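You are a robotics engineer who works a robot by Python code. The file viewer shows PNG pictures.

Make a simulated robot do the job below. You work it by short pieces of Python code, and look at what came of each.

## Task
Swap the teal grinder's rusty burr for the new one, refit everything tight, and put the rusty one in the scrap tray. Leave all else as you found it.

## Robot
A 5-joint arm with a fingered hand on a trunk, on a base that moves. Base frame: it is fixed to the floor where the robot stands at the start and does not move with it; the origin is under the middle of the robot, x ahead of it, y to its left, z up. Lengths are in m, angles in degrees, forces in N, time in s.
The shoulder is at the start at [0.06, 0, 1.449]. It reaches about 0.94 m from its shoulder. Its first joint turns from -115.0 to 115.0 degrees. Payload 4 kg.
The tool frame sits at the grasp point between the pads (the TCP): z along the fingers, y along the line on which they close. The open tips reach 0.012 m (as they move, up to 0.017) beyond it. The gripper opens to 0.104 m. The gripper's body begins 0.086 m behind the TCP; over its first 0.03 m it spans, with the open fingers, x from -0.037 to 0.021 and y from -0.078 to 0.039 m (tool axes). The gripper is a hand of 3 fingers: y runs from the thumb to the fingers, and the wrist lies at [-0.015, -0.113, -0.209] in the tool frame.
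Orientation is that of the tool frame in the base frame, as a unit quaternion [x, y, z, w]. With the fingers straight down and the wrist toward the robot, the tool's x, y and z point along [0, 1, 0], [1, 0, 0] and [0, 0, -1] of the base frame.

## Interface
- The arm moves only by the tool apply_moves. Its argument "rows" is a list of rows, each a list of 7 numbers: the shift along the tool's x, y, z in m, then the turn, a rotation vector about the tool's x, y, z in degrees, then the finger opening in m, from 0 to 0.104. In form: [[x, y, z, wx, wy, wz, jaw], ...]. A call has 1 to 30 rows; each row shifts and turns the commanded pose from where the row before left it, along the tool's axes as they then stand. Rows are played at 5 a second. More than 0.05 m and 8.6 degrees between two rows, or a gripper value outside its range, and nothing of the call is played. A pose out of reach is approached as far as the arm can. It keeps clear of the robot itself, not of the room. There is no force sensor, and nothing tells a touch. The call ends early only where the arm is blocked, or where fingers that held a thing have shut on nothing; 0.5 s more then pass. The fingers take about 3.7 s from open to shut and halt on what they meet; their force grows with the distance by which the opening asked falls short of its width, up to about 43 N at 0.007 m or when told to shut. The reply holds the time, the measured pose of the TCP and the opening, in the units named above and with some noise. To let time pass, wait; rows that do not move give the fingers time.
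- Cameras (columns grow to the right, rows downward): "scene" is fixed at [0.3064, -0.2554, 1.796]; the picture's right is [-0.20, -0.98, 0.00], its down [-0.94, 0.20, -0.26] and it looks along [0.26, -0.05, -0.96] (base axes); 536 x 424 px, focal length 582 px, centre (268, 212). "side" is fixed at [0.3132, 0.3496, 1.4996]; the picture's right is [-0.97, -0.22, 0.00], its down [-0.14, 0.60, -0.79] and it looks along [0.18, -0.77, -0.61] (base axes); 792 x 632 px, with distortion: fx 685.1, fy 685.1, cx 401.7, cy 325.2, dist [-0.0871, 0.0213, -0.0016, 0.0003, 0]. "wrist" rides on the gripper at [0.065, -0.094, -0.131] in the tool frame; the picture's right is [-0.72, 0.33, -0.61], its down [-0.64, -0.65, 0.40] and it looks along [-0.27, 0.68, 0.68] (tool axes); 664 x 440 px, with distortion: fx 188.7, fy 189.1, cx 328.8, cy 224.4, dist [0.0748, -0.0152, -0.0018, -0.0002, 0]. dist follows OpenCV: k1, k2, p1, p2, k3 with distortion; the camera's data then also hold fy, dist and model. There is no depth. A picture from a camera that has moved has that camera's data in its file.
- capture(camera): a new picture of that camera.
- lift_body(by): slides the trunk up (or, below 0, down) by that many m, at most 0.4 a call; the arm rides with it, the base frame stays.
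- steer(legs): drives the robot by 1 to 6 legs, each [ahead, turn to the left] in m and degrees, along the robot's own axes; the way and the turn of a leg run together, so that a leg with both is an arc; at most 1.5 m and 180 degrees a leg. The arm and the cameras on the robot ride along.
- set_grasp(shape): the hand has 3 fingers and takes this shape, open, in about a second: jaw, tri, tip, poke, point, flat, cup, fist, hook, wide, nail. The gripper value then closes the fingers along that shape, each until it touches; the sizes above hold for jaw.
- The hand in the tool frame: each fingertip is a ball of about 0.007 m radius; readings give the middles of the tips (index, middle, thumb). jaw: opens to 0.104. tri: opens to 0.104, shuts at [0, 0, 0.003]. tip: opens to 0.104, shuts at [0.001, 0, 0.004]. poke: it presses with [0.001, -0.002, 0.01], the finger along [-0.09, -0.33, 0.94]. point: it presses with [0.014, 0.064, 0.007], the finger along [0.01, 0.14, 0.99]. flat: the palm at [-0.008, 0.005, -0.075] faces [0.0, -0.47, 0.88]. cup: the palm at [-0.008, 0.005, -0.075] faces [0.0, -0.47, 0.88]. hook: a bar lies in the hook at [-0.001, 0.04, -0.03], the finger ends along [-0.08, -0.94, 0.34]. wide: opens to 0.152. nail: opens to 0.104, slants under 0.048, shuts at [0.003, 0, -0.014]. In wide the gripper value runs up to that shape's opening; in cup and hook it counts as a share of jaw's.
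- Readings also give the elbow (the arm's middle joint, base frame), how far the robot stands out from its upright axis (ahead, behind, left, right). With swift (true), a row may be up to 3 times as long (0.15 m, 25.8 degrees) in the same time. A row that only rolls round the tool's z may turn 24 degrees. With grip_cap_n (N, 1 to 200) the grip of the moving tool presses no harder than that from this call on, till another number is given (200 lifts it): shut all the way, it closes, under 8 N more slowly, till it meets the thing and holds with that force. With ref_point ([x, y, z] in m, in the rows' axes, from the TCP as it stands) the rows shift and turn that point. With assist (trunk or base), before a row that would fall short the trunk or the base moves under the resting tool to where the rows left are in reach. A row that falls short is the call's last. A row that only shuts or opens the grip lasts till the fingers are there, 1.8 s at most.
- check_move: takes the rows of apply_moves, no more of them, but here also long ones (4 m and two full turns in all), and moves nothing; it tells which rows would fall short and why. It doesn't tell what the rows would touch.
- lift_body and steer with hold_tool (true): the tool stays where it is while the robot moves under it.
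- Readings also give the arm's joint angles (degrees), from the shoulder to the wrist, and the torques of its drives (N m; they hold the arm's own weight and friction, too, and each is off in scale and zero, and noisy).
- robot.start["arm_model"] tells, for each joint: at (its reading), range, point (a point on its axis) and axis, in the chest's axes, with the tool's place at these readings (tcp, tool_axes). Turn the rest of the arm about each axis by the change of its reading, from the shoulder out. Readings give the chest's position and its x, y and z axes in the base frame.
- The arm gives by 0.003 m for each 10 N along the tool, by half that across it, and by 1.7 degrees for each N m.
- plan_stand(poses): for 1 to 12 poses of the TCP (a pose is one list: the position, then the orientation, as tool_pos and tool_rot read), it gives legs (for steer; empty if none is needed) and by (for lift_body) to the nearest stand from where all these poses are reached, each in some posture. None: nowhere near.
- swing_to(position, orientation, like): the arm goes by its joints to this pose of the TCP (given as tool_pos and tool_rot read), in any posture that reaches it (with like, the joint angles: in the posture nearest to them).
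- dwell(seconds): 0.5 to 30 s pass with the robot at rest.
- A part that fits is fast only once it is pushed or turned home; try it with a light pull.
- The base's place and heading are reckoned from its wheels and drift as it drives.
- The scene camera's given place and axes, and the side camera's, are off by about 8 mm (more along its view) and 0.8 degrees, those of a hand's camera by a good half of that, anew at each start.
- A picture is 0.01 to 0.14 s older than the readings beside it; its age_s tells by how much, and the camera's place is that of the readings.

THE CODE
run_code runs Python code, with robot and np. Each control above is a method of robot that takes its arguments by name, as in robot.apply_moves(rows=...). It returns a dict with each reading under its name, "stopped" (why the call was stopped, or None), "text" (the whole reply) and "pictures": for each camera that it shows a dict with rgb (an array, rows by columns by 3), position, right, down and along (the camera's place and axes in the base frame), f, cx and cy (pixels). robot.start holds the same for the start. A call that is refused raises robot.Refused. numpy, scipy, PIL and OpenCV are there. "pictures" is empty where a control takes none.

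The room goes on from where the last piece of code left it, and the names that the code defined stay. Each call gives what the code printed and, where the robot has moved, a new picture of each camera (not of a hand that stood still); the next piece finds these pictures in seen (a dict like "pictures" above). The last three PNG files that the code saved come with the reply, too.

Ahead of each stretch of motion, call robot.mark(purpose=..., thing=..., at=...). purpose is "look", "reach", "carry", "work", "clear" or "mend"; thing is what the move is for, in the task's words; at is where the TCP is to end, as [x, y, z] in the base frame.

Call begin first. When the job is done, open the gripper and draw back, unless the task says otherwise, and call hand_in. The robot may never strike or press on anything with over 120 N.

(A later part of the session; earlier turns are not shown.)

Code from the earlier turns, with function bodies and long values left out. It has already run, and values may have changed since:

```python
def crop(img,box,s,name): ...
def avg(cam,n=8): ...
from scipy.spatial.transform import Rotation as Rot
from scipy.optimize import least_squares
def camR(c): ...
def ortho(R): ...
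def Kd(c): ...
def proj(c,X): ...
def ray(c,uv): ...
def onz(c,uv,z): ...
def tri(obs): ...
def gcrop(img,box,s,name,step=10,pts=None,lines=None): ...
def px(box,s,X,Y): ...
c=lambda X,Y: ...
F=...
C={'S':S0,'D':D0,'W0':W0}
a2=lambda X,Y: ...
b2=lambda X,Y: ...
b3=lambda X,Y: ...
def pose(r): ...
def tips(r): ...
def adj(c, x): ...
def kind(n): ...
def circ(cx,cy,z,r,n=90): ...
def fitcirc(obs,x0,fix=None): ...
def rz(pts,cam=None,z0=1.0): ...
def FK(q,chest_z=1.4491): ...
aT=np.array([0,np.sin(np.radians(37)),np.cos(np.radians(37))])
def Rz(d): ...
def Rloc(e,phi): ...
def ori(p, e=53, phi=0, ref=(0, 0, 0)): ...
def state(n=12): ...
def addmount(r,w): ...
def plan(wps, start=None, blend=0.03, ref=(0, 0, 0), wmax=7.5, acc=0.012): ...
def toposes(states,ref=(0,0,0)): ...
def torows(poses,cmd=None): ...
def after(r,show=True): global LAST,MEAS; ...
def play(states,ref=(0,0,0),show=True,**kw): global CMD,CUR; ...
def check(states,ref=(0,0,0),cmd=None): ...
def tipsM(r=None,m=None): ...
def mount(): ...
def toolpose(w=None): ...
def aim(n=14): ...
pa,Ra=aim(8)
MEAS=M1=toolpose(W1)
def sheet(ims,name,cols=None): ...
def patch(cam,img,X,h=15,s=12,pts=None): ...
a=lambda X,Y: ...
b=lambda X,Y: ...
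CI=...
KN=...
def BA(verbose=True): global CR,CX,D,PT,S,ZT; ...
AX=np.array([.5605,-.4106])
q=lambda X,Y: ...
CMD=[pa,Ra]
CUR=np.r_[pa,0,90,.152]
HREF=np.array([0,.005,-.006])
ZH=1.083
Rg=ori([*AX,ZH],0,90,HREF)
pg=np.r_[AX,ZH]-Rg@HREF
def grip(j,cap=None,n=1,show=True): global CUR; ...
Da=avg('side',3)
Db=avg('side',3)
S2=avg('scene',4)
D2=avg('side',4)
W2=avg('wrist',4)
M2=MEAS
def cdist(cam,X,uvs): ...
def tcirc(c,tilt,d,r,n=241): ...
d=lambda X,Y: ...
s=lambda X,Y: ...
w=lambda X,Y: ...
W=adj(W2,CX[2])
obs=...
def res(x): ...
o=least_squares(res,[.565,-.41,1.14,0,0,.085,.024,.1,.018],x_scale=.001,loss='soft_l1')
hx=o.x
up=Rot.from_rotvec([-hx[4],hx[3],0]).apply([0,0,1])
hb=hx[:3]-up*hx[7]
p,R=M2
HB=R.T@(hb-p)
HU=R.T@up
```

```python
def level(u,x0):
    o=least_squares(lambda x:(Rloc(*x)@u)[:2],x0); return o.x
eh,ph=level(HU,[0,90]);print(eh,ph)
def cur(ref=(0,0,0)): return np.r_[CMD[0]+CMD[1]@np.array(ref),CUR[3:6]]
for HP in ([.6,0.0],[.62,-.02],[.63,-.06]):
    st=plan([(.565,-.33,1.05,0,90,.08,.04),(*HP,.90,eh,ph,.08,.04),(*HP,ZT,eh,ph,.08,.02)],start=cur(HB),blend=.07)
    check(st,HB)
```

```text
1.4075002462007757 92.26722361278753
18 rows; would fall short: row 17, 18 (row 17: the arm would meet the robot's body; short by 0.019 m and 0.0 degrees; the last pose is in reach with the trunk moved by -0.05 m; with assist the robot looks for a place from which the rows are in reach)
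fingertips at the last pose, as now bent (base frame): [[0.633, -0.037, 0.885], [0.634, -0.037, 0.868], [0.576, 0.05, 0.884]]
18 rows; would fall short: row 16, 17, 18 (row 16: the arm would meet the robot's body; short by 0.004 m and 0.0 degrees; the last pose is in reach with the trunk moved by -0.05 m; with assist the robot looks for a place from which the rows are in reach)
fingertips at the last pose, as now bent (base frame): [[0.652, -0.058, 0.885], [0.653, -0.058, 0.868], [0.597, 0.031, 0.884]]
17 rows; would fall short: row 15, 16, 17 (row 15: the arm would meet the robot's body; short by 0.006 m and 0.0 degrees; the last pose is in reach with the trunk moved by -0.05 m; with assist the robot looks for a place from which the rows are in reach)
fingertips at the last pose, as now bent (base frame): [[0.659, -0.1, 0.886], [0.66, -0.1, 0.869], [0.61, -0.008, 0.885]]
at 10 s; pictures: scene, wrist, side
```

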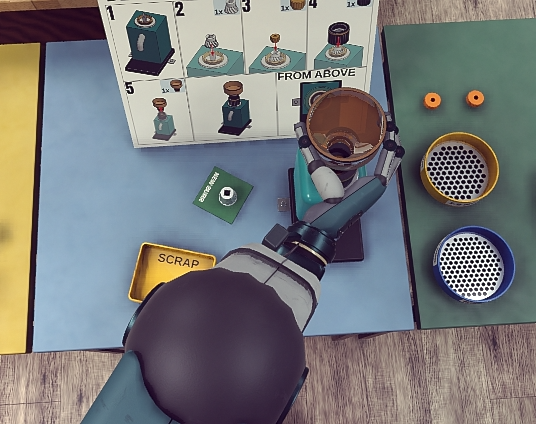

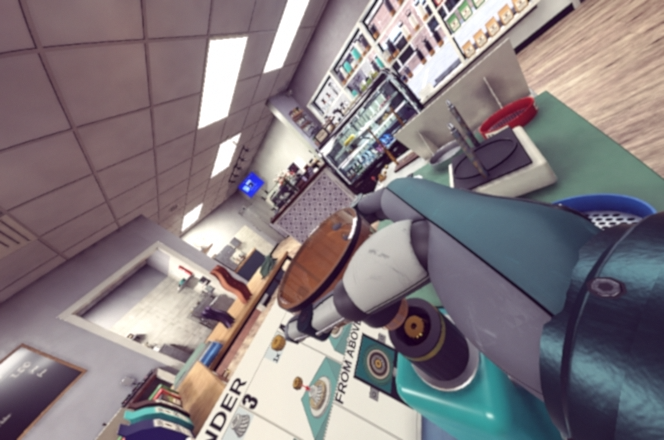

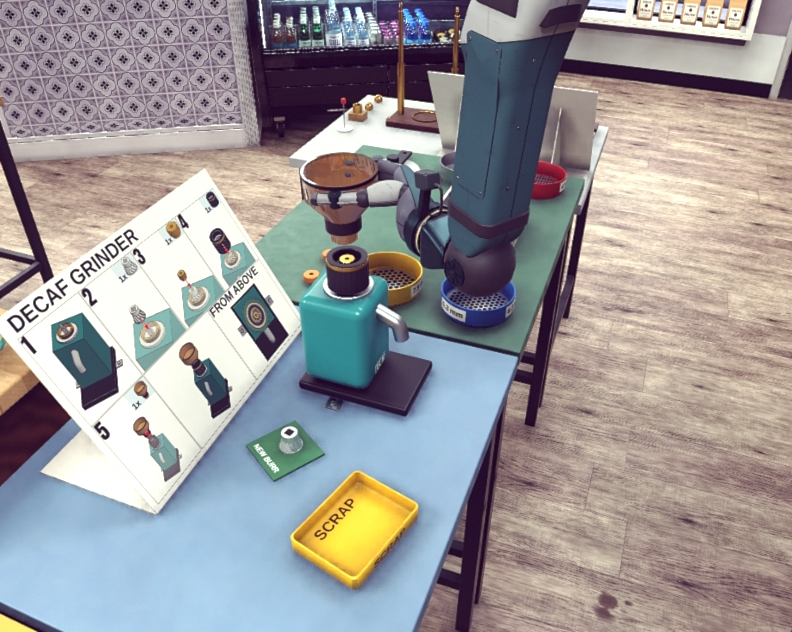

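```python
HP=np.array([.6,-.005])
robot.mark(purpose='carry',thing="the grinder's hopper",at=[.6,0.0,.882])
play(plan([(.565,-.33,1.05,0,90,.08,.04),(*HP,.97,eh,ph,.08,.04),(*HP,.925,eh,ph,.08,.03)],start=cur(HB),blend=.07),HB)
r=robot.lift_body(by=-.11); CMD[0]=CMD[0]+[0,0,-.11]; CUR[2]-=.11; after(r)
pa,Ra=aim(6); print('aim',pa-CMD[0],Rot.from_matrix(Ra@CMD[1].T).as_rotvec(degrees=True))
S3=avg('scene',3);D3=avg('side',3);W3=avg('wrist',3);M3=MEAS
print(S3['position'],D3['position'])
def hopper_lines(cam,m):
    p,R=m;p2,R2=M2
    return [proj(cam,p+(tcirc(hx[:3],hx[3:5],*k)-p2)@R2@R.T) for k in [(0,.0485),(hx[5],hx[6]),(hx[7],.018)]]
gcrop(D3['rgb'],(100,430,360,632),4,'a.png',lines=hopper_lines(D,MEAS))
gcrop(W3['rgb'],(260,190,480,400),4,'b.png',lines=hopper_lines(adj(W3,CX[2]),MEAS))
```

```text
t 13.7 stopped None pos [ 0.6023 -0.0021  1.0076] err mm [-0.7  0.3 -1.1] deg [-0.04  0.03  0.08] w 0.0958
   tips [[0.0061, 0.0503, 0.0026], [-0.011, 0.052, 0.0041], [-0.0002, -0.0553, 0.003]] tq [-0.45, -17.33, 0.08, -0.85, 0.05, -1.29, -0.15] q [3.9, 99.9, 0.0, 89.9, 0.0, -98.3, 92.3] chest 1.4491
t 15.6 stopped None pos [ 0.6014 -0.0025  0.8995] err mm [-1.6 -0.1  0.8] deg [-0.08  0.12  0.07] w 0.0957
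   tips [[0.0061, 0.0503, 0.0026], [-0.011, 0.052, 0.0041], [-0.0013, -0.0543, 0.004]] tq [-0.8, -16.58, 0.1, -1.24, 0.06, -1.22, -0.09] q [3.9, 100.0, 0.0, 89.8, 0.0, -98.2, 92.2] chest 1.3407
aim [-0.00214727  0.00058599  0.0001674 ] [-0.00619825  0.02693889  0.0299705 ]
[ 0.3064 -0.2554  1.796 ] [0.3132 0.3496 1.4996]
at 16 s; pictures: scene, wrist, side, a.png, b.png
```

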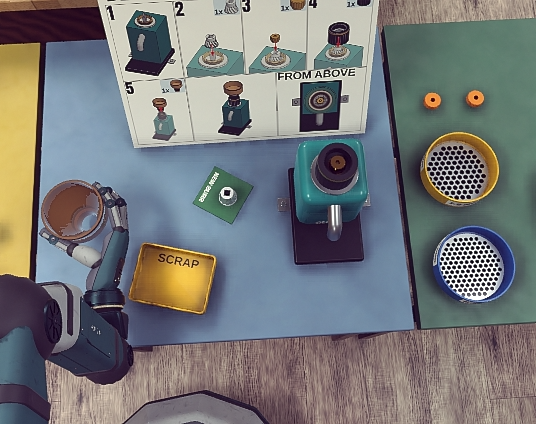

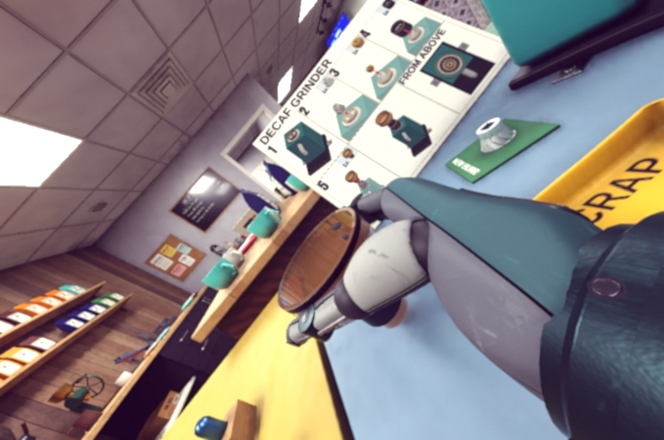

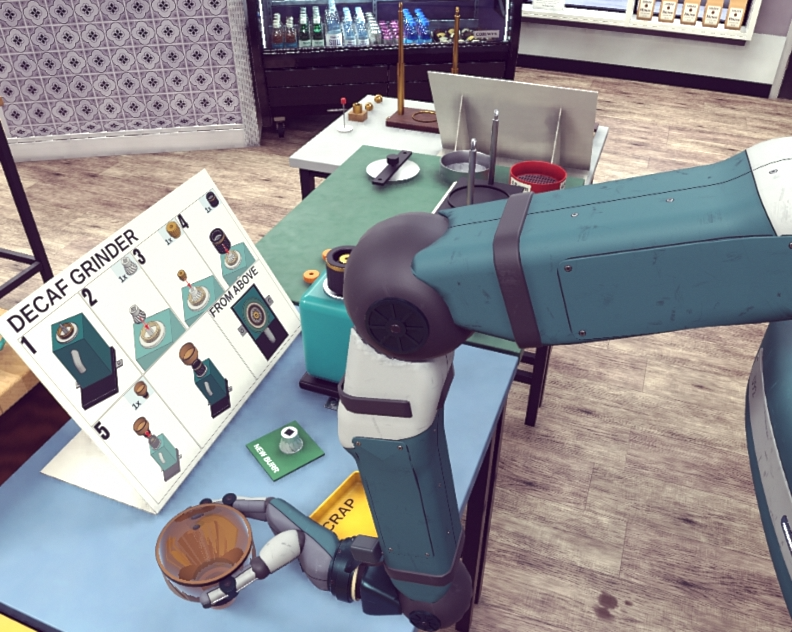

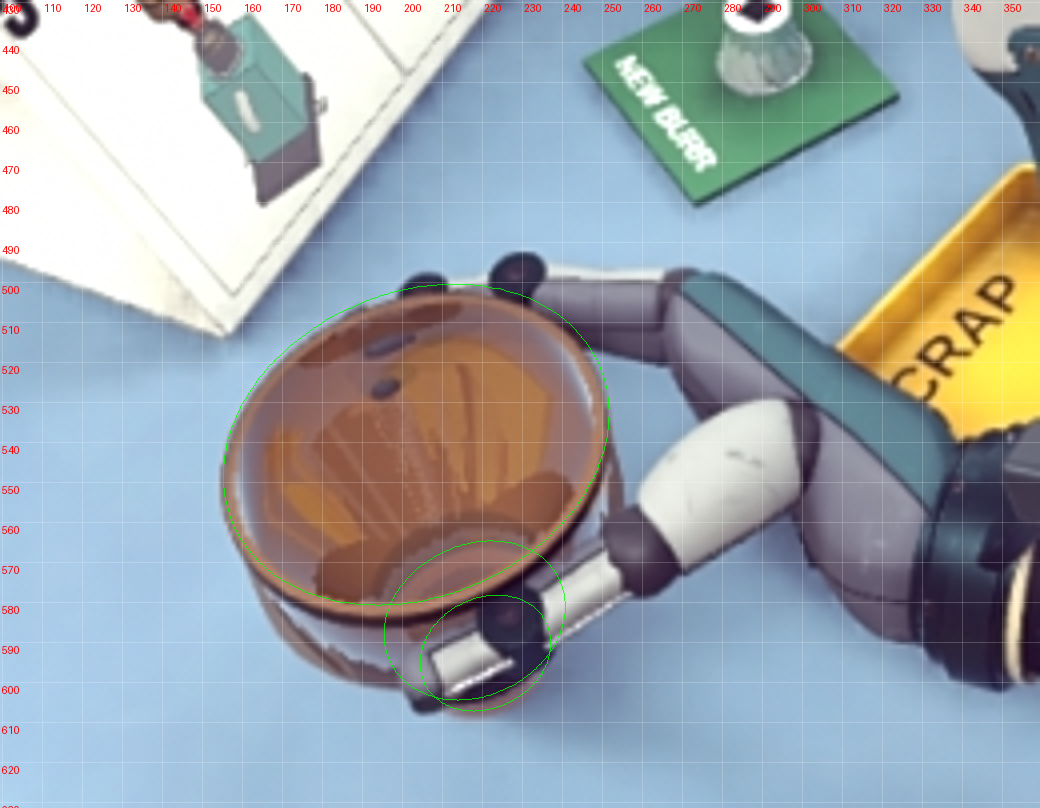

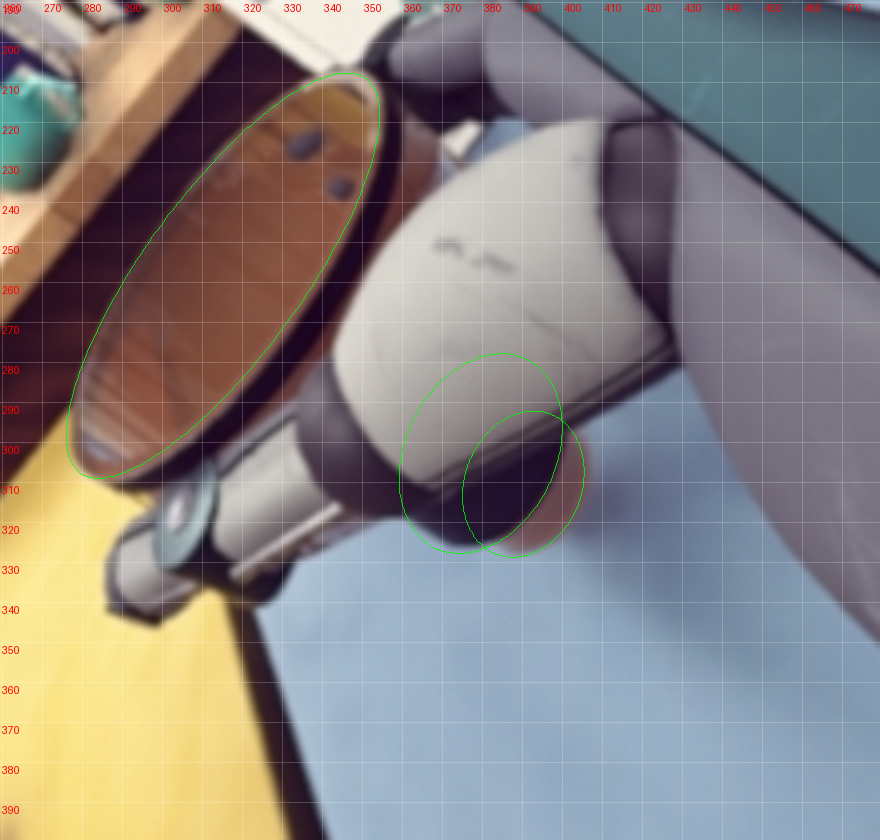

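```python
play(plan([(*HP,ZT+.004,eh,ph,.08,.007),(*HP,ZT-.0015,eh,ph,.08,.002)],start=cur(HB)),HB)
```

```text
t 16.8 stopped None pos [ 6.020e-01 -7.000e-04  8.822e-01] err mm [-1.   1.7  1.6] deg [-0.12  0.    0.13] w 0.0958
   tips [[0.0072, 0.0504, 0.0026], [-0.0099, 0.0513, 0.0033], [-0.0001, -0.0545, 0.003]] tq [-1.06, -15.16, 0.15, 0.06, 0.04, -0.38, -0.22] q [3.8, 103.0, 0.0, 85.8, 0.0, -97.3, 92.2] chest 1.3408
at 17 s; pictures: scene, wrist, side
```

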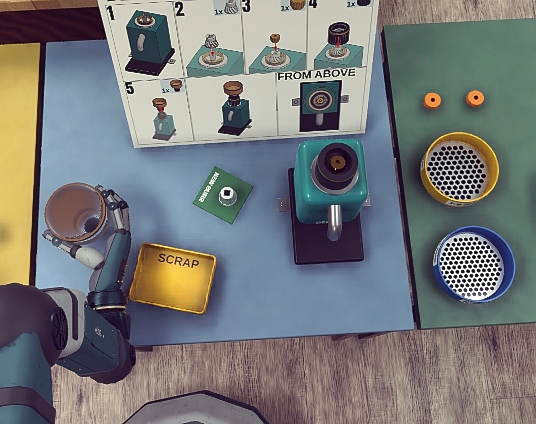

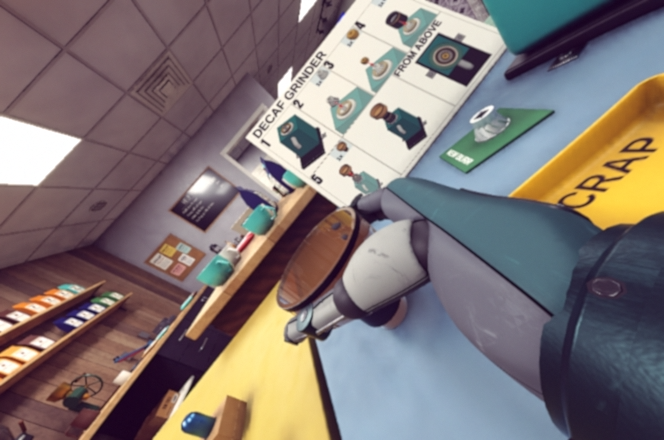

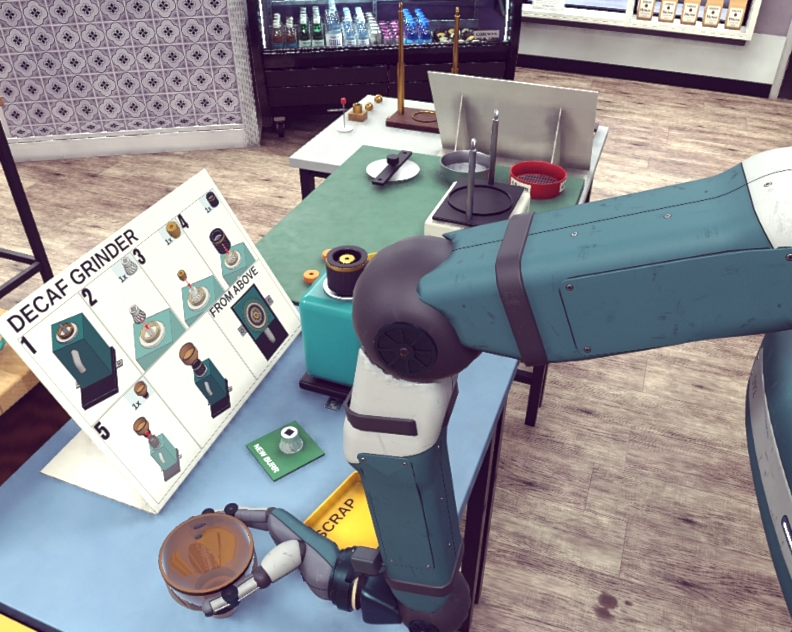

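```python
HOP_CMD=CUR.copy()
robot.mark(purpose='clear',thing="the grinder's hopper",at=[float(x) for x in CMD[0]])
grip(.125)
S4=avg('scene',6);D4=avg('side',4);W4=avg('wrist',6);M4=MEAS;T4=tipsM()
W=adj(W4,CX[2])
gcrop(W4['rgb'],(340,10,580,190),5.5,'a.png',pts=proj(W,[PT[k] for k in ['card_N','card_E','card_S','card_W','burr_top','nutpic','abovec','abovel']]))
gcrop(S4['rgb'],(300,130,375,205),13,'b.png')
sheet([patch(S,S4,T4[0],pts=T4),patch(D,D4,T4[:2].mean(0),pts=T4),patch(W,W4,T4[:2].mean(0),pts=T4),patch(S,S4,T4[2]),patch(D,D4,T4[2])],'c.png',3)
```

```text
t 18.2 stopped None pos [ 0.6008 -0.0009  0.8805] err mm [-2.2  1.5 -0.1] deg [-0.04  0.15  0.09] w 0.1259
   tips [[0.0054, 0.0691, -0.0024], [-0.0101, 0.0699, -0.0018], [0.0001, -0.0689, -0.0033]] tq [-0.61, -16.07, 0.07, -1.07, 0.06, -1.06, -0.12] q [3.8, 103.2, 0.0, 85.6, 0.0, -97.3, 92.2] chest 1.3407
box (np.int64(95), np.int64(170))
box (np.int64(185), np.int64(499))
box (np.int64(333), np.int64(202))
box (np.int64(29), np.int64(228))
box (np.int64(205), np.int64(601))
at 18 s; pictures: scene, wrist, side, a.png, b.png, c.png
```

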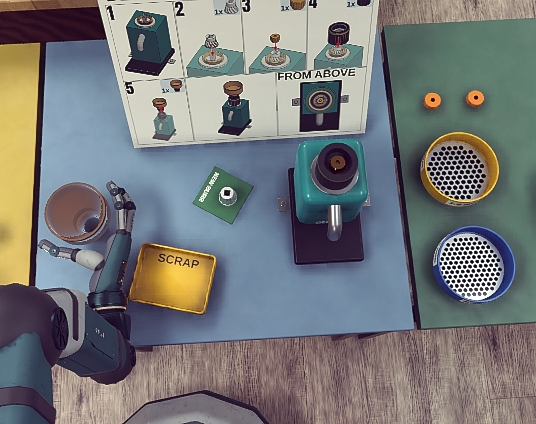

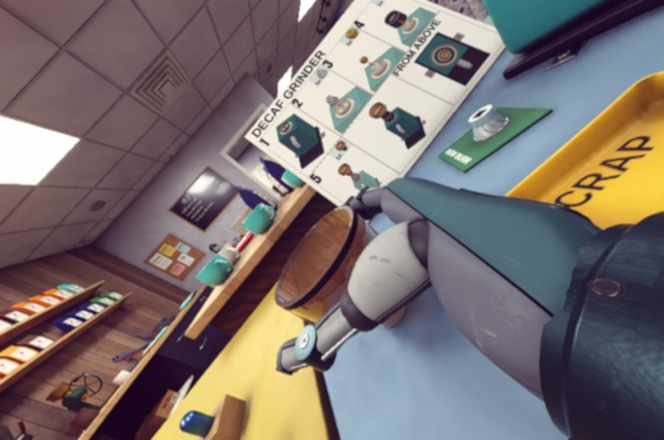

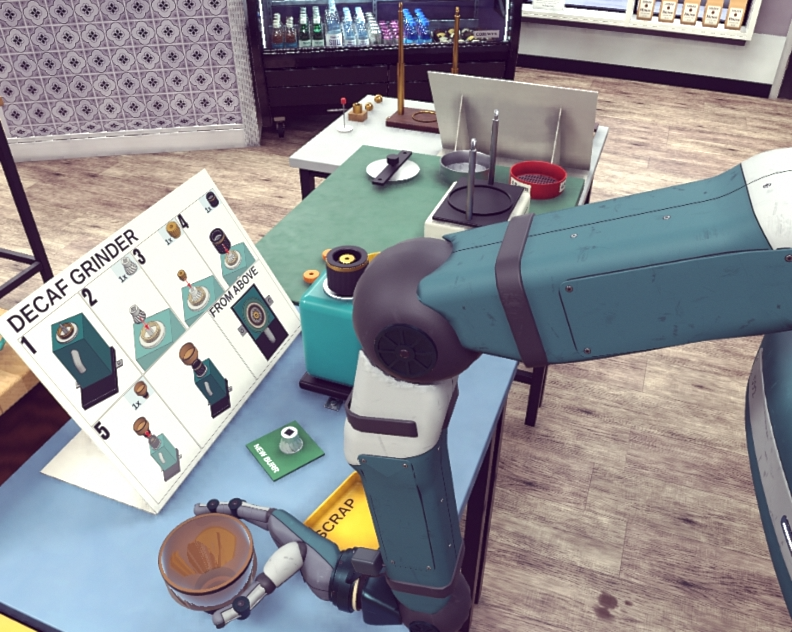

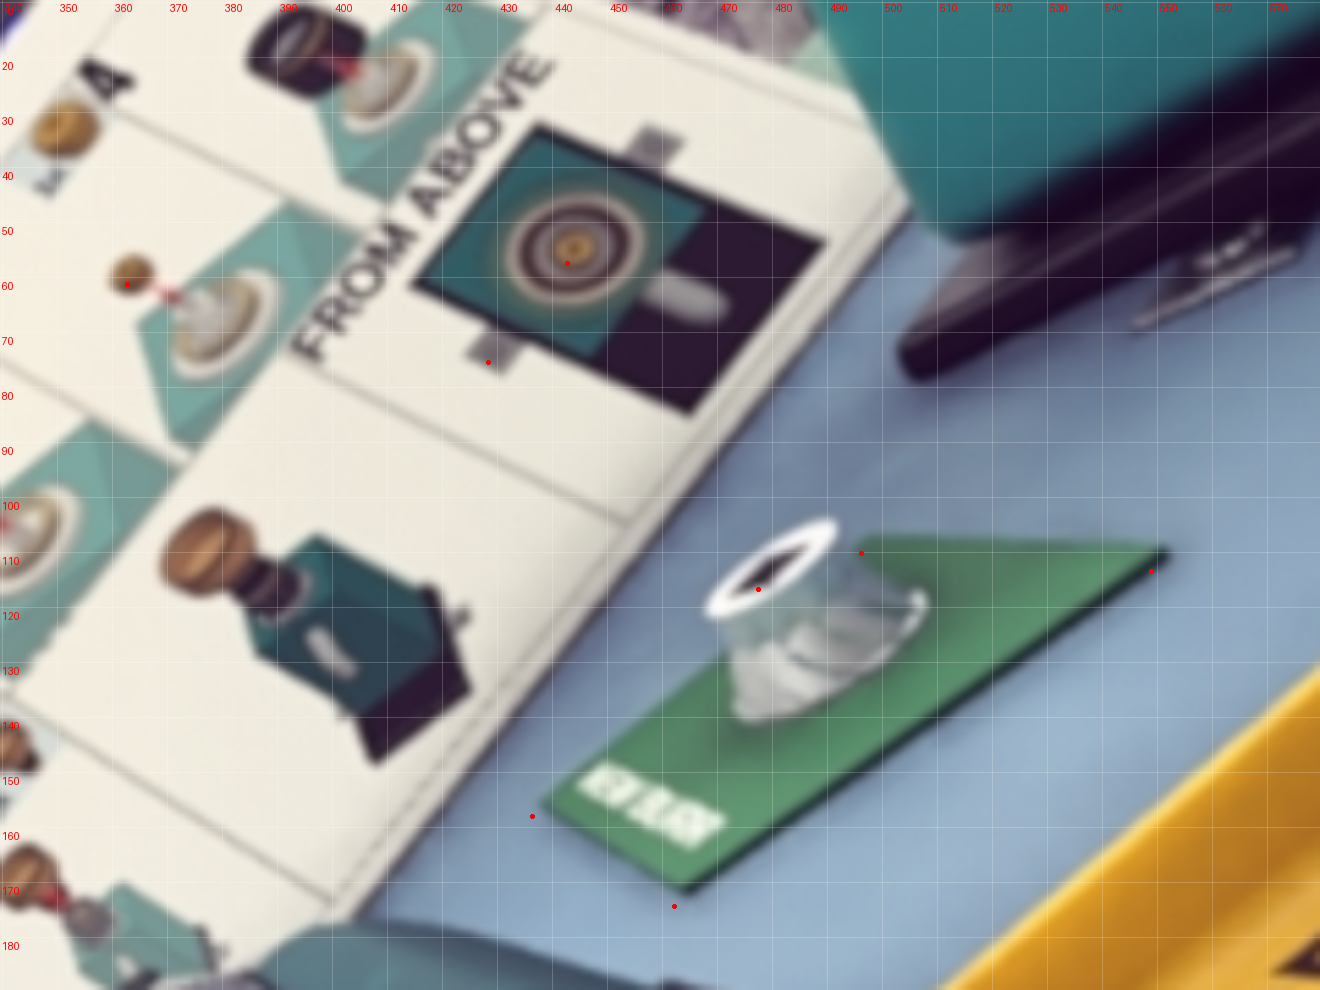

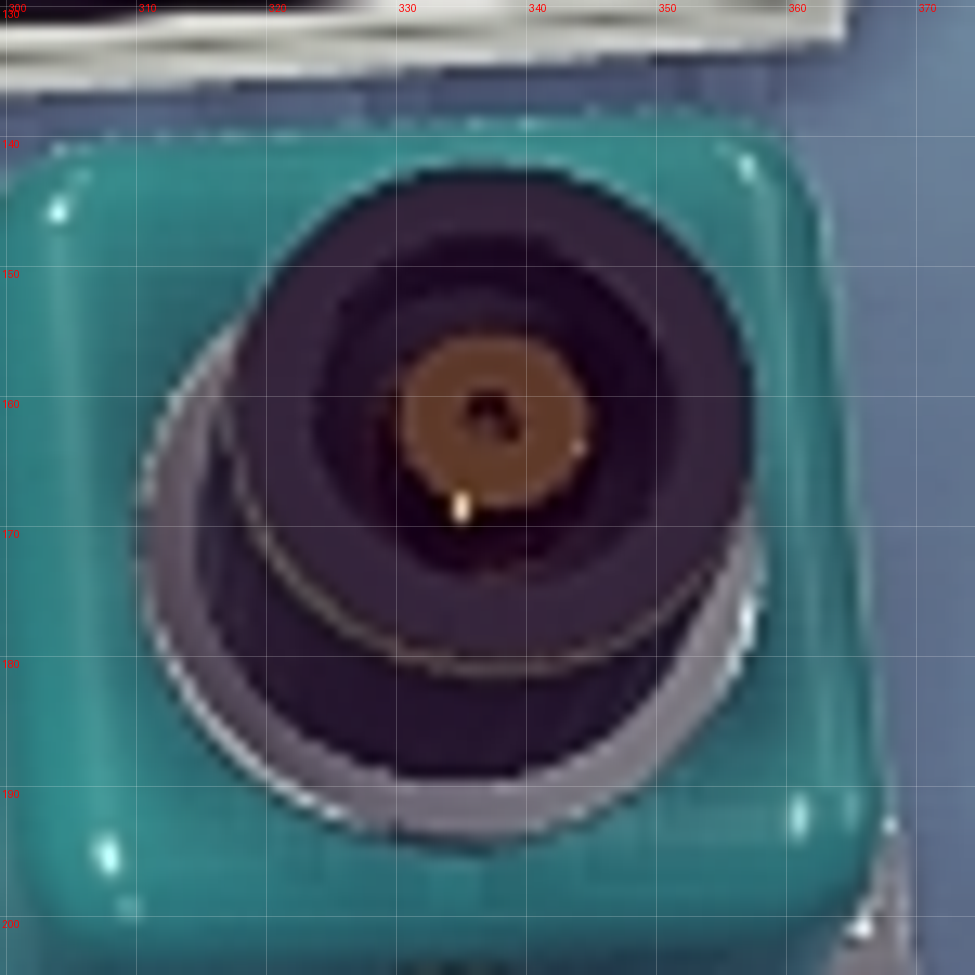

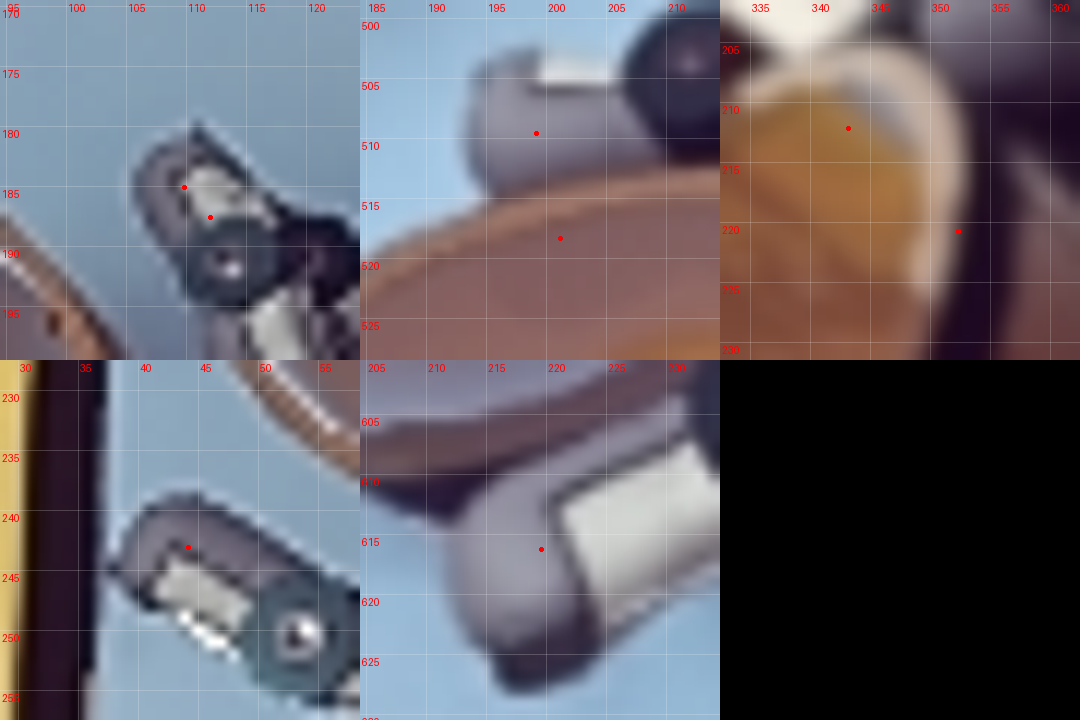

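```python
C['W4']=W4;C['W2']=W2
w4=lambda X,Y:px((340,10),5.5,X,Y); s4=lambda X,Y:px((300,130),13,X,Y)
d=lambda X,Y:px((290,145),8,X,Y); w=lambda X,Y:px((260,190),5,X,Y)
for k,uv in {'card_N':w4(538,803),'card_W':w4(683,888),'card_S':w4(1168,545),'burr_top':w4(771,568),'nutpic':w4(132,274),'abovec':w4(574,248),'abovel':w4(494,350)}.items(): F[k]['W4']=uv
F['nutpic']['W2']=w(188,965);F['abovec']['W2']=w(591,868)
F['nut']={'S':s4(492,418),'D':d(456,908),'W2':w(769,680)}
CI['ctop']={'x0':[*AX,1.014,.028],'D':[d(460,804),d(292,900),d(625,885),d(460,980),d(340,835),d(580,830)],'W2':[w(775,539),w(908,690),w(790,840),w(645,710),w(690,808),w(875,790)],'S':[s4(490,165),s4(758,420),s4(500,660),s4(229,400),s4(310,230),s4(680,240)]}
CI['flange']['W2']=[w(940,1008),w(1094,860),w(1050,962),w(820,962)]
CI['flange']['S']+=[s4(768,560),s4(137,540),s4(195,365)]
KN+=[('S',T4[0],(110.2,185.3),1.),('D',T4[0],(199.5,509),1.),('S',T4[2],(43.7,243.8),1.),('D',T4[2],(219.5,617.3),1.2)]
BA()
```

```text
card_N [ 0.6656 -0.2333  0.8025] {'S': [-0.1, 0.2], 'D': [-0.3, -0.1], 'W0': [0.2, 0.1], 'W4': [0.1, 0.2]}
card_E [ 0.6139 -0.2945  0.8023] {'S': [-0.2, -0.3], 'D': [0.2, 0.3], 'W0': [0.2, -0.1]}
card_S [ 0.5532 -0.2434  0.8021] {'S': [0.3, -0.0], 'D': [0.1, -0.3], 'W0': [-0.3, -0.3], 'W4': [0.2, 0.1]}
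card_W [ 0.6042 -0.1823  0.8024] {'S': [0.4, 0.6], 'D': [-0.1, -0.1], 'W0': [0.1, -0.3], 'W4': [0.1, 0.4]}
burr_top [ 0.6026 -0.2461  0.8295] {'S': [0.1, 0.2], 'D': [0.2, 0.1], 'W0': [0.1, -0.2], 'W4': [-0.2, 0.1]}
bolt [ 0.5706 -0.3385  0.8032] {'S': [-0.7, -0.1], 'D': [-0.2, -0.4], 'W0': [0.2, 0.5]}
or1 [ 0.7079 -0.6506  0.8149] {'S': [0.0, -0.1], 'D': [0.0, 0.1]}
or2 [ 0.6964 -0.7293  0.8148] {'S': [-0.3, 0.0], 'W0': [1.1, -0.5]}
tabc [ 0.3139 -0.51    0.8002] {'S': [-0.1, 0.2], 'D': [-0.0, -0.2], 'W0': [0.0, -0.2]}
board [ 0.7282 -0.0963  0.8041] {'S': [0.0, 0.0], 'D': [-0.0, -0.0]}
blue [ 0.3959 -0.6308  0.8383] {'S': [-0.1, -0.3], 'D': [0.3, 0.1]}
tray1 [ 0.5442 -0.09    0.8227] {'S': [0.5, 0.1], 'D': [-0.2, 0.3]}
tray2 [ 0.4963 -0.2048  0.8226] {'S': [0.5, 0.7], 'D': [-0.1, 0.0], 'W0': [-0.1, -0.4]}
tray3 [ 0.4102 -0.1691  0.8226] {'S': [-0.1, -0.4], 'D': [0.5, -0.1], 'W0': [-0.2, -0.1]}
tray4 [ 0.4579 -0.0541  0.8228] {'S': [0.1, -0.5], 'D': [0.3, 0.3]}
nutpic [ 0.7924 -0.368   0.9793] {'S': [0.1, -0.2], 'D': [0.1, -0.2], 'W1': [1.0, 0.7], 'W4': [-0.3, -0.1], 'W2': [-0.3, -0.2]}
abovec [ 0.7222 -0.4355  0.8725] {'S': [-0.1, -0.2], 'D': [-0.0, -0.2], 'W1': [1.2, 0.6], 'W4': [-0.1, -0.1], 'W2': [-0.4, -0.4]}
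abovel [ 0.7278 -0.3936  0.8727] {'S': [0.2, -0.6], 'D': [-0.1, -0.3], 'W1': [1.1, 0.6], 'W4': [-0.1, -0.2]}
nut [ 0.5595 -0.4107  1.0105] {'S': [0.2, 0.1], 'D': [0.3, 0.2], 'W2': [-0.4, 0.1]}
rim [ 0.5592 -0.4104  1.0987  0.0483] {'S': [0.2, 0.2, -0.3, -0.0, -0.8, 0.4, -0.8, -0.6], 'D': [0.2, 0.2, 0.0, 0.1, 0.2, -0.3, -0.2, -0.1], 'W1': [-0.5, -0.1, 0.8, 0.4, 0.6, -0.3, -0.0, 0.3, 0.6, 1.4]}
flange [ 0.5593 -0.4102  0.9703  0.0361] {'S': [0.3, -0.2, 0.1, 0.1, 0.5, -0.2, -0.1], 'D': [-0.1, -0.4, 1.1, 0.2, -0.5], 'W1': [-1.0, -1.1, -0.8, 0.0, -2.2], 'W2': [0.6, 0.9, 1.1, 0.2]}
ctop [ 0.5591 -0.4104  1.0136  0.029 ] {'D': [0.6, -0.5, -0.4, -0.8, 0.4, 0.2], 'W2': [0.1, 0.1, 0.2, -0.9, -0.4, 0.7], 'S': [0.1, -0.1, -0.4, 0.2, 0.1, 0.2]}
kn D [-0.2  0.4]; kn D [-0.1 -0.4]; kn D [-2.3 -2.4]; kn W0 [-0.8 -0.5]; kn W0 [-0.8 -0. ]; kn S [ 0.  -0.6]; kn D [-0.7 -0.1]; kn D [-0.7 -1.1]; kn W1 [1.6 0.4]; kn W1 [ 0.  -0.4]; kn S [-0.  -0.8]; kn D [-0.3  0.3]; kn S [-0.7 -0. ]; kn D [-0.8  1.7]; kn S [ 0.2 -0.3]; kn D [-0.2  0.3]; 
cams [[-3.4, 6.4, -2.1], [-0.6, 2.6, -4.6], [0.4, -1.2, 3.6]] [[0.16, -0.3, 0.25], [-0.62, -0.25, -0.23], [-0.15, 0.07, -0.17]] table 0.8003 sd rim [0.0006 0.0007 0.0006]
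at 18 s; pictures: none, as the robot has not moved
```

```python
AX=np.array([.5593,-.4105])
def eph(psi):
    s=np.radians(psi); return float(np.degrees(np.arccos(aT[1]/np.cos(s)))),float(-np.degrees(np.arcsin(np.sin(s)/aT[2])))
G=np.array([-.002,0,.0035])
pa,Ra=aim(6); print('aim',pa-CMD[0]); CMD=[pa,Ra]
c0=cur(G)
robot.mark(purpose='reach',thing="the grinder's collar",at=[*map(float,AX),1.007])
st=plan([(c0[0]-.012,c0[1]-.01,.975,c0[3],c0[4],.125,.03),(.575,-.2,1.06,25,68,.1,.045),(*AX,1.075,*eph(-35),.085,.04),(*AX,1.03,*eph(-35),.085,.02)],start=c0,blend=.04)
check(st,G); play(st,G)
def look(n=3):
    global Sx,Dx,Wx,W
    Sx=avg('scene',n);Dx=avg('side',n);Wx=avg('wrist',n);W=adj(Wx,CX[2])
def view(X,name='a.png',hd=50,hw=80,lines=[],pts=None,size=700,scene=False):
    ims=[]
    for cam,img,h in [(D,Dx,hd),(W,Wx,hw)]+([(S,Sx,hd)] if scene else []):
        u=proj(cam,X)[0].round().astype(int); box=tuple(int(x) for x in (u[0]-h,u[1]-h,u[0]+h,u[1]+h)); print('box',box[:2],'scale',size/2/h)
        ims.append(gcrop(img['rgb'],box,size/2/h,None,lines=[proj(cam,l) for l in lines],pts=None if pts is None else proj(cam,pts)))
    sheet(ims,name)
look();view([*AX,1.014],lines=[circ(*AX,1.0136,.029)],pts=tipsM())
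```

```text
aim [-2.15140117e-03  3.88264467e-04 -7.38946378e-06]
17 rows; every row is in reach
fingertips at the last pose, as now bent (base frame): [[0.578, -0.477, 1.04], [0.564, -0.481, 1.03], [0.543, -0.342, 1.037]]
t 22.0 stopped None pos [ 0.5593 -0.4119  1.0331] err mm [ 0.1 -1.3 -0.9] deg [-0.12 -0.04 -0.06] w 0.0836
   tips [[0.0067, 0.0497, 0.0045], [-0.0102, 0.0503, 0.0044], [0.0001, -0.0511, 0.0035]] tq [-0.6, -18.57, 0.15, -5.25, 0.06, -0.8, -0.05] q [42.6, 54.2, 0.0, 100.6, 0.0, -22.2, 45.8] chest 1.3407
box (297, 206) scale 7.0
box (241, 196) scale 4.375
at 22 s; pictures: scene, wrist, side, a.png
```

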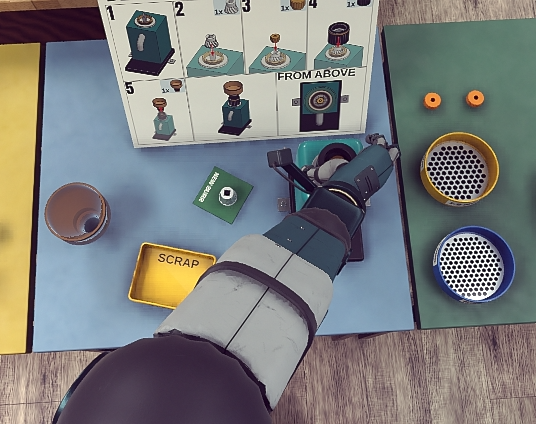

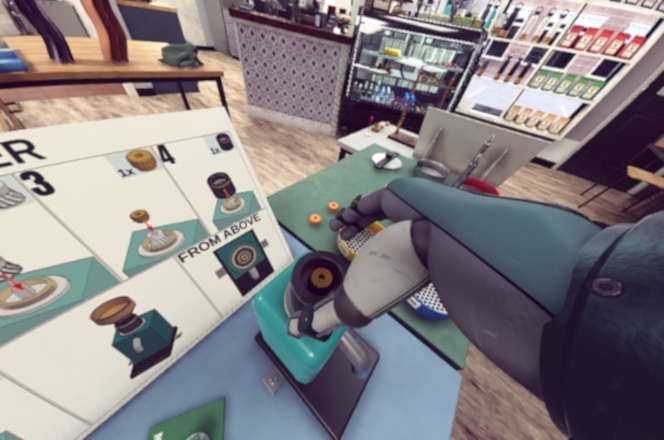

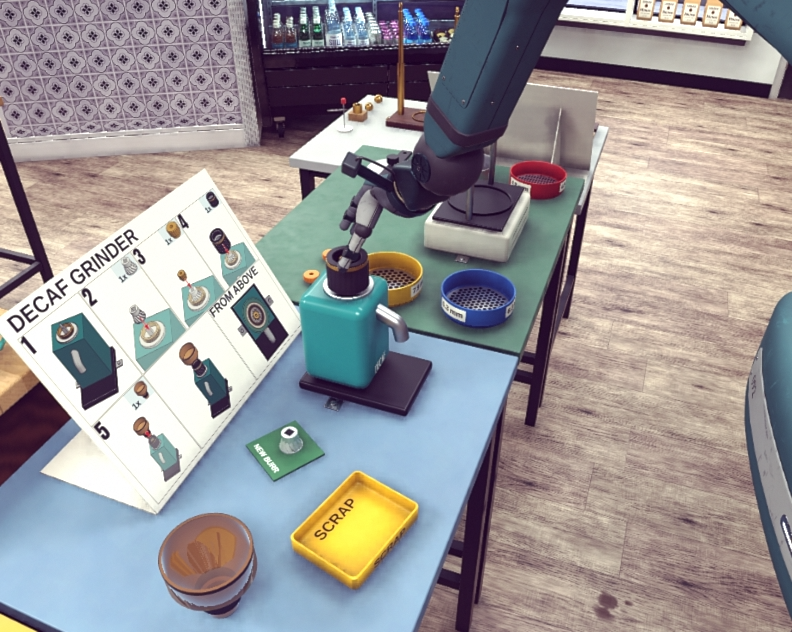

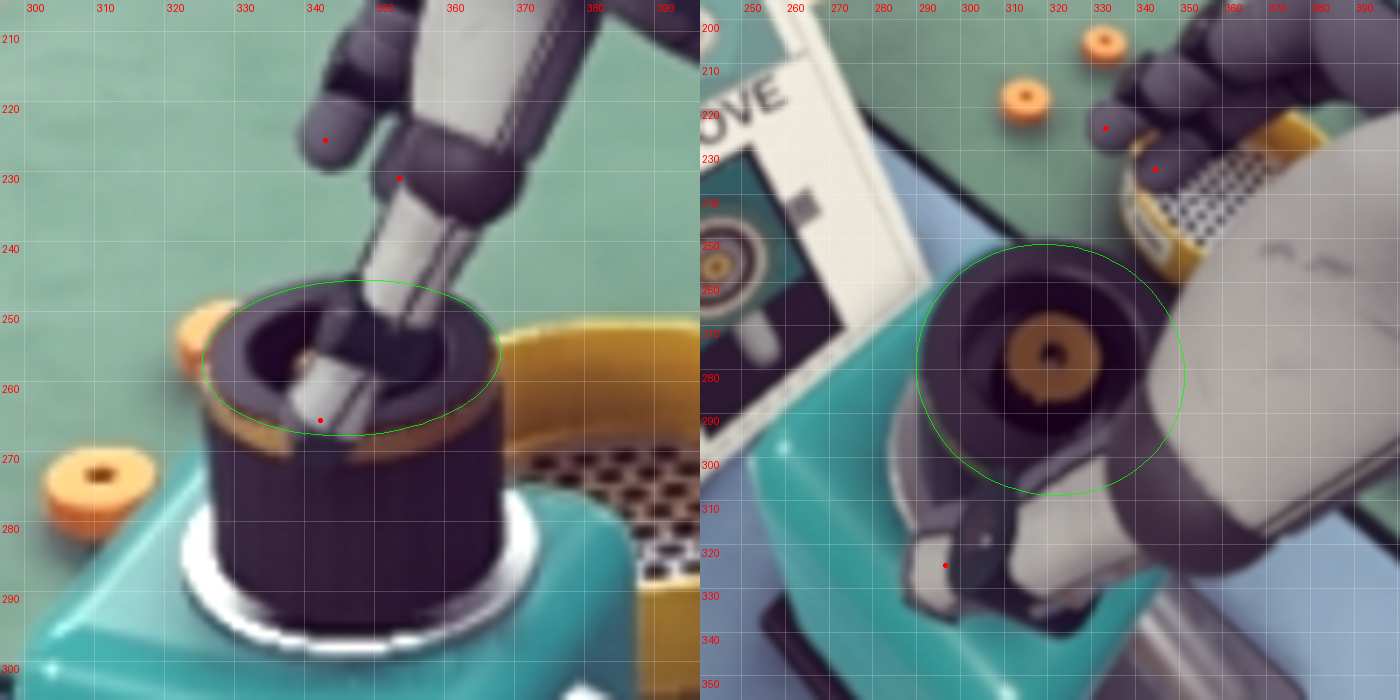

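```python
ZC=1.002
play(plan([(*AX,ZC,*eph(-35),.074,.012)],start=cur(G)),G)
grip(.04,25,2)
look();Da=Dx;Wa=Wx
robot.mark(purpose='work',thing="the grinder's collar",at=[*map(float,AX),1.01])
play(plan([(*AX,ZC+.004,*eph(-35),.04,.002)],start=cur(G)),G)
look();view([*AX,1.0],lines=[circ(*AX,1.0136,.029)],pts=tipsM())
sheet([gcrop(x['rgb'],(310,225,390,305),8,None) for x in (Da,Dx)],'b.png')
```

```text
t 23.0 stopped None pos [ 0.5598 -0.4113  1.0043] err mm [ 0.7 -0.7 -1.8] deg [0.04 0.05 0.11] w 0.0762
   tips [[0.0062, 0.0441, 0.0039], [-0.0112, 0.0439, 0.0044], [-0.0001, -0.0442, 0.0037]] tq [-0.43, -18.91, 0.06, -4.45, 0.03, -0.92, -0.08] q [42.6, 58.4, 0.0, 98.5, 0.0, -24.3, 45.9] chest 1.3407
t 24.4 stopped None pos [ 0.5603 -0.4113  1.0044] err mm [ 1.1 -0.8 -1.7] deg [-0.06  0.03  0.17] w 0.0463
   tips [[0.0063, 0.0307, 0.0047], [-0.0115, 0.0307, 0.0046], [0.0007, -0.0346, 0.003]] tq [0.1, -18.81, 0.15, -3.99, 0.07, -0.59, -0.09] q [42.6, 58.4, 0.0, 98.4, 0.0, -24.3, 45.8] chest 1.3407
t 25.1 stopped None pos [ 0.5596 -0.4109  1.0053] err mm [ 0.5 -0.4 -4.7] deg [-0.03  0.15  0.16] w 0.0452
   tips [[0.0063, 0.0307, 0.0047], [-0.0115, 0.0307, 0.0046], [0.0007, -0.0346, 0.003]] tq [0.7, -22.72, 0.12, -5.61, 0.05, -1.3, 0.08] q [42.6, 58.2, 0.0, 98.7, 0.0, -24.2, 45.8] chest 1.3401
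box (297, 215) scale 7.0
box (244, 188) scale 4.375
at 25 s; pictures: scene, wrist, side, a.png, b.png
```

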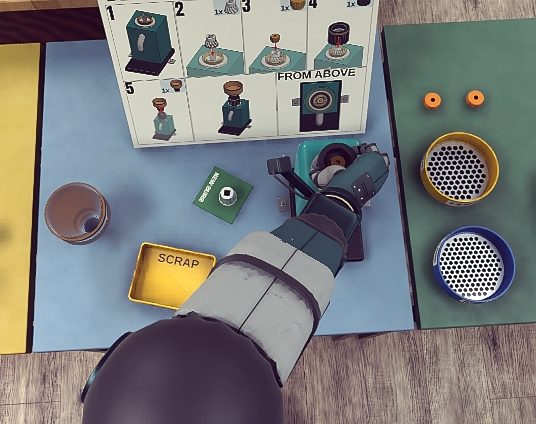

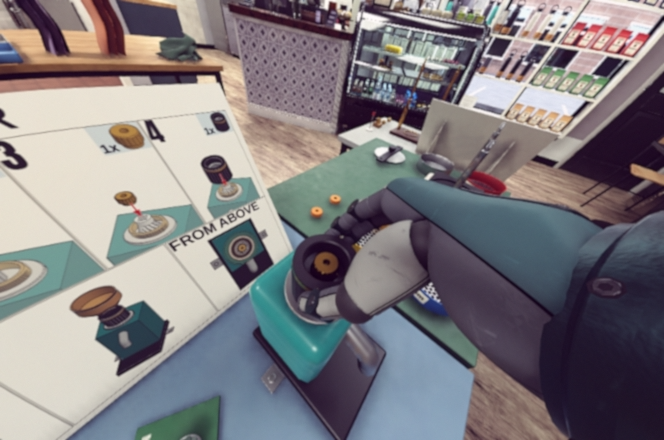

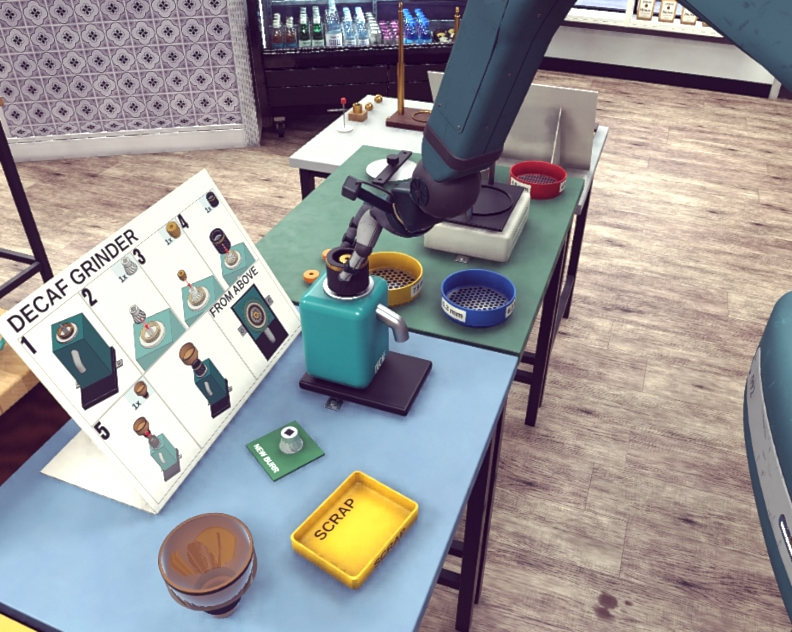

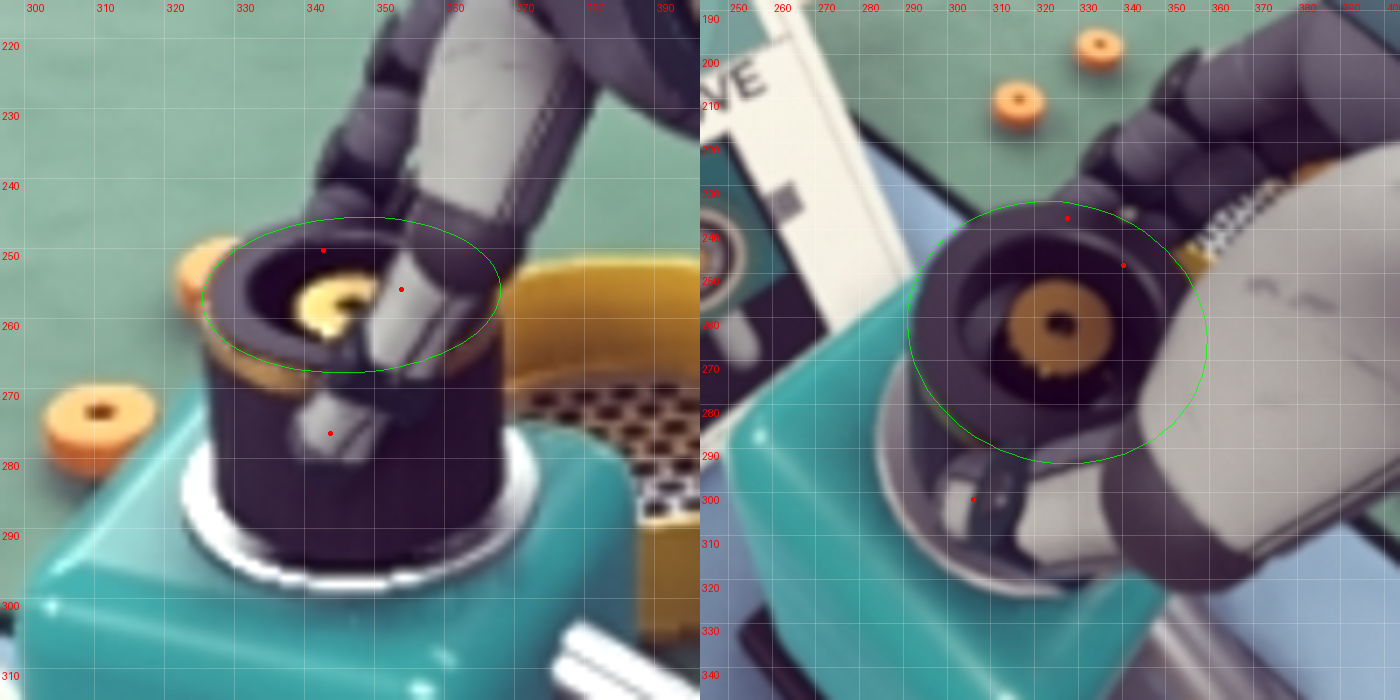

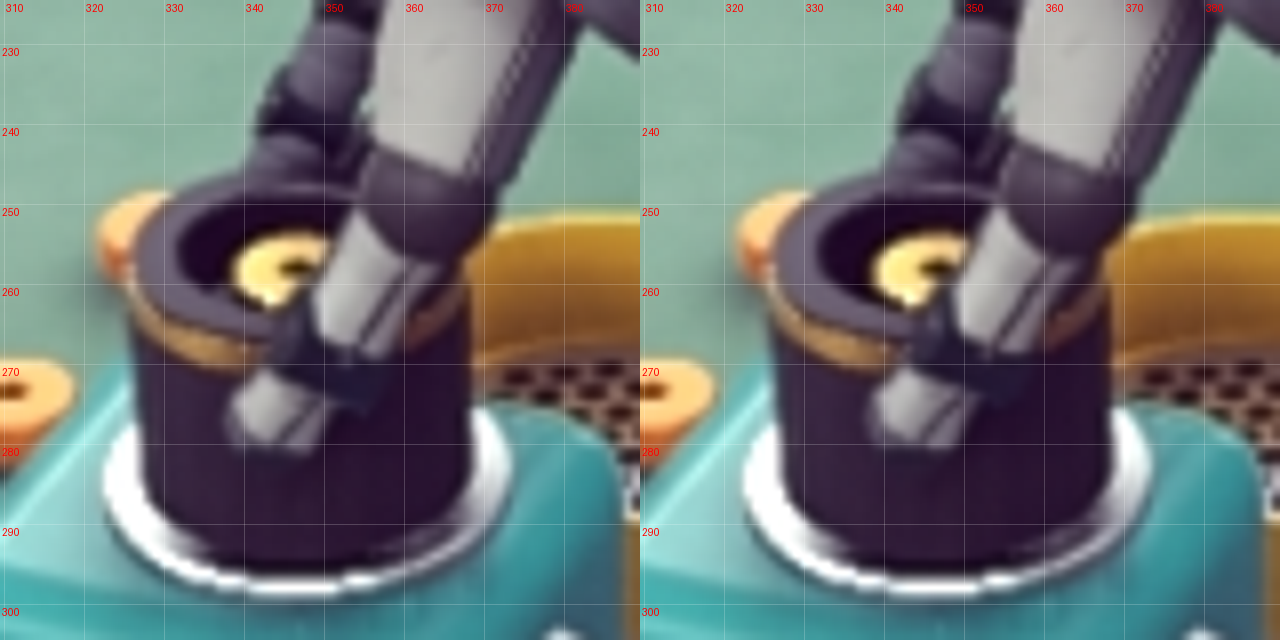

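```python
def arc(c,psi0,psi1,z0,z1,j0,j1=None,step=7.5,ease=True):
    j1=j0 if j1 is None else j1
    ps=np.linspace(psi0,psi1,200);E=np.array([eph(x) for x in ps])
    s=np.r_[0,np.cumsum(np.linalg.norm(np.diff(E,axis=0),axis=1))]
    n=int(np.ceil(s[-1]/step))+(1 if ease else 0)
    wgt=np.ones(n)
    if ease: wgt[0]=wgt[-1]=.5
    o=[]
    for f in np.cumsum(wgt)/wgt.sum():
        x=np.interp(f*s[-1],s,ps);g=(x-psi0)/(psi1-psi0)
        o.append([*c,z0+(z1-z0)*g,*eph(x),j0+(j1-j0)*f])
    return np.array(o)
def enh(img,box,s,lo=10,hi=80):
    a=img['rgb'].astype(float).mean(2);a=np.clip((a-lo)/(hi-lo),0,1)*255
    return gcrop(np.repeat(a[...,None],3,2).astype(np.uint8),box,s,None,step=0)
Da=avg('side',8)
play(arc(AX,-35,-15,ZC+.002,ZC+.002,.04,step=6),G)
look();Db=avg('side',8)
view([*AX,1.0],lines=[circ(*AX,1.0136,.029)],pts=tipsM())
sheet([enh(x,(315,240,380,305),10) for x in (Da,Db)],'b.png')
```

```text
t 26.9 stopped None pos [ 0.5605 -0.4104  1.0057] err mm [ 0.2 -0.5 -2.2] deg [ 0.21 -0.11 -0.33] w 0.0445
   tips [[0.0072, 0.0313, 0.0044], [-0.0115, 0.0307, 0.0046], [0.0018, -0.0339, 0.0035]] tq [0.37, -21.04, 0.16, -5.47, 0.05, -0.57, -0.35] q [41.6, 57.4, 0.0, 91.4, 0.0, -7.4, 19.4] chest 1.3402
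box (297, 215) scale 7.0
box (243, 188) scale 4.375
at 27 s; pictures: scene, wrist, side, a.png, b.png
```

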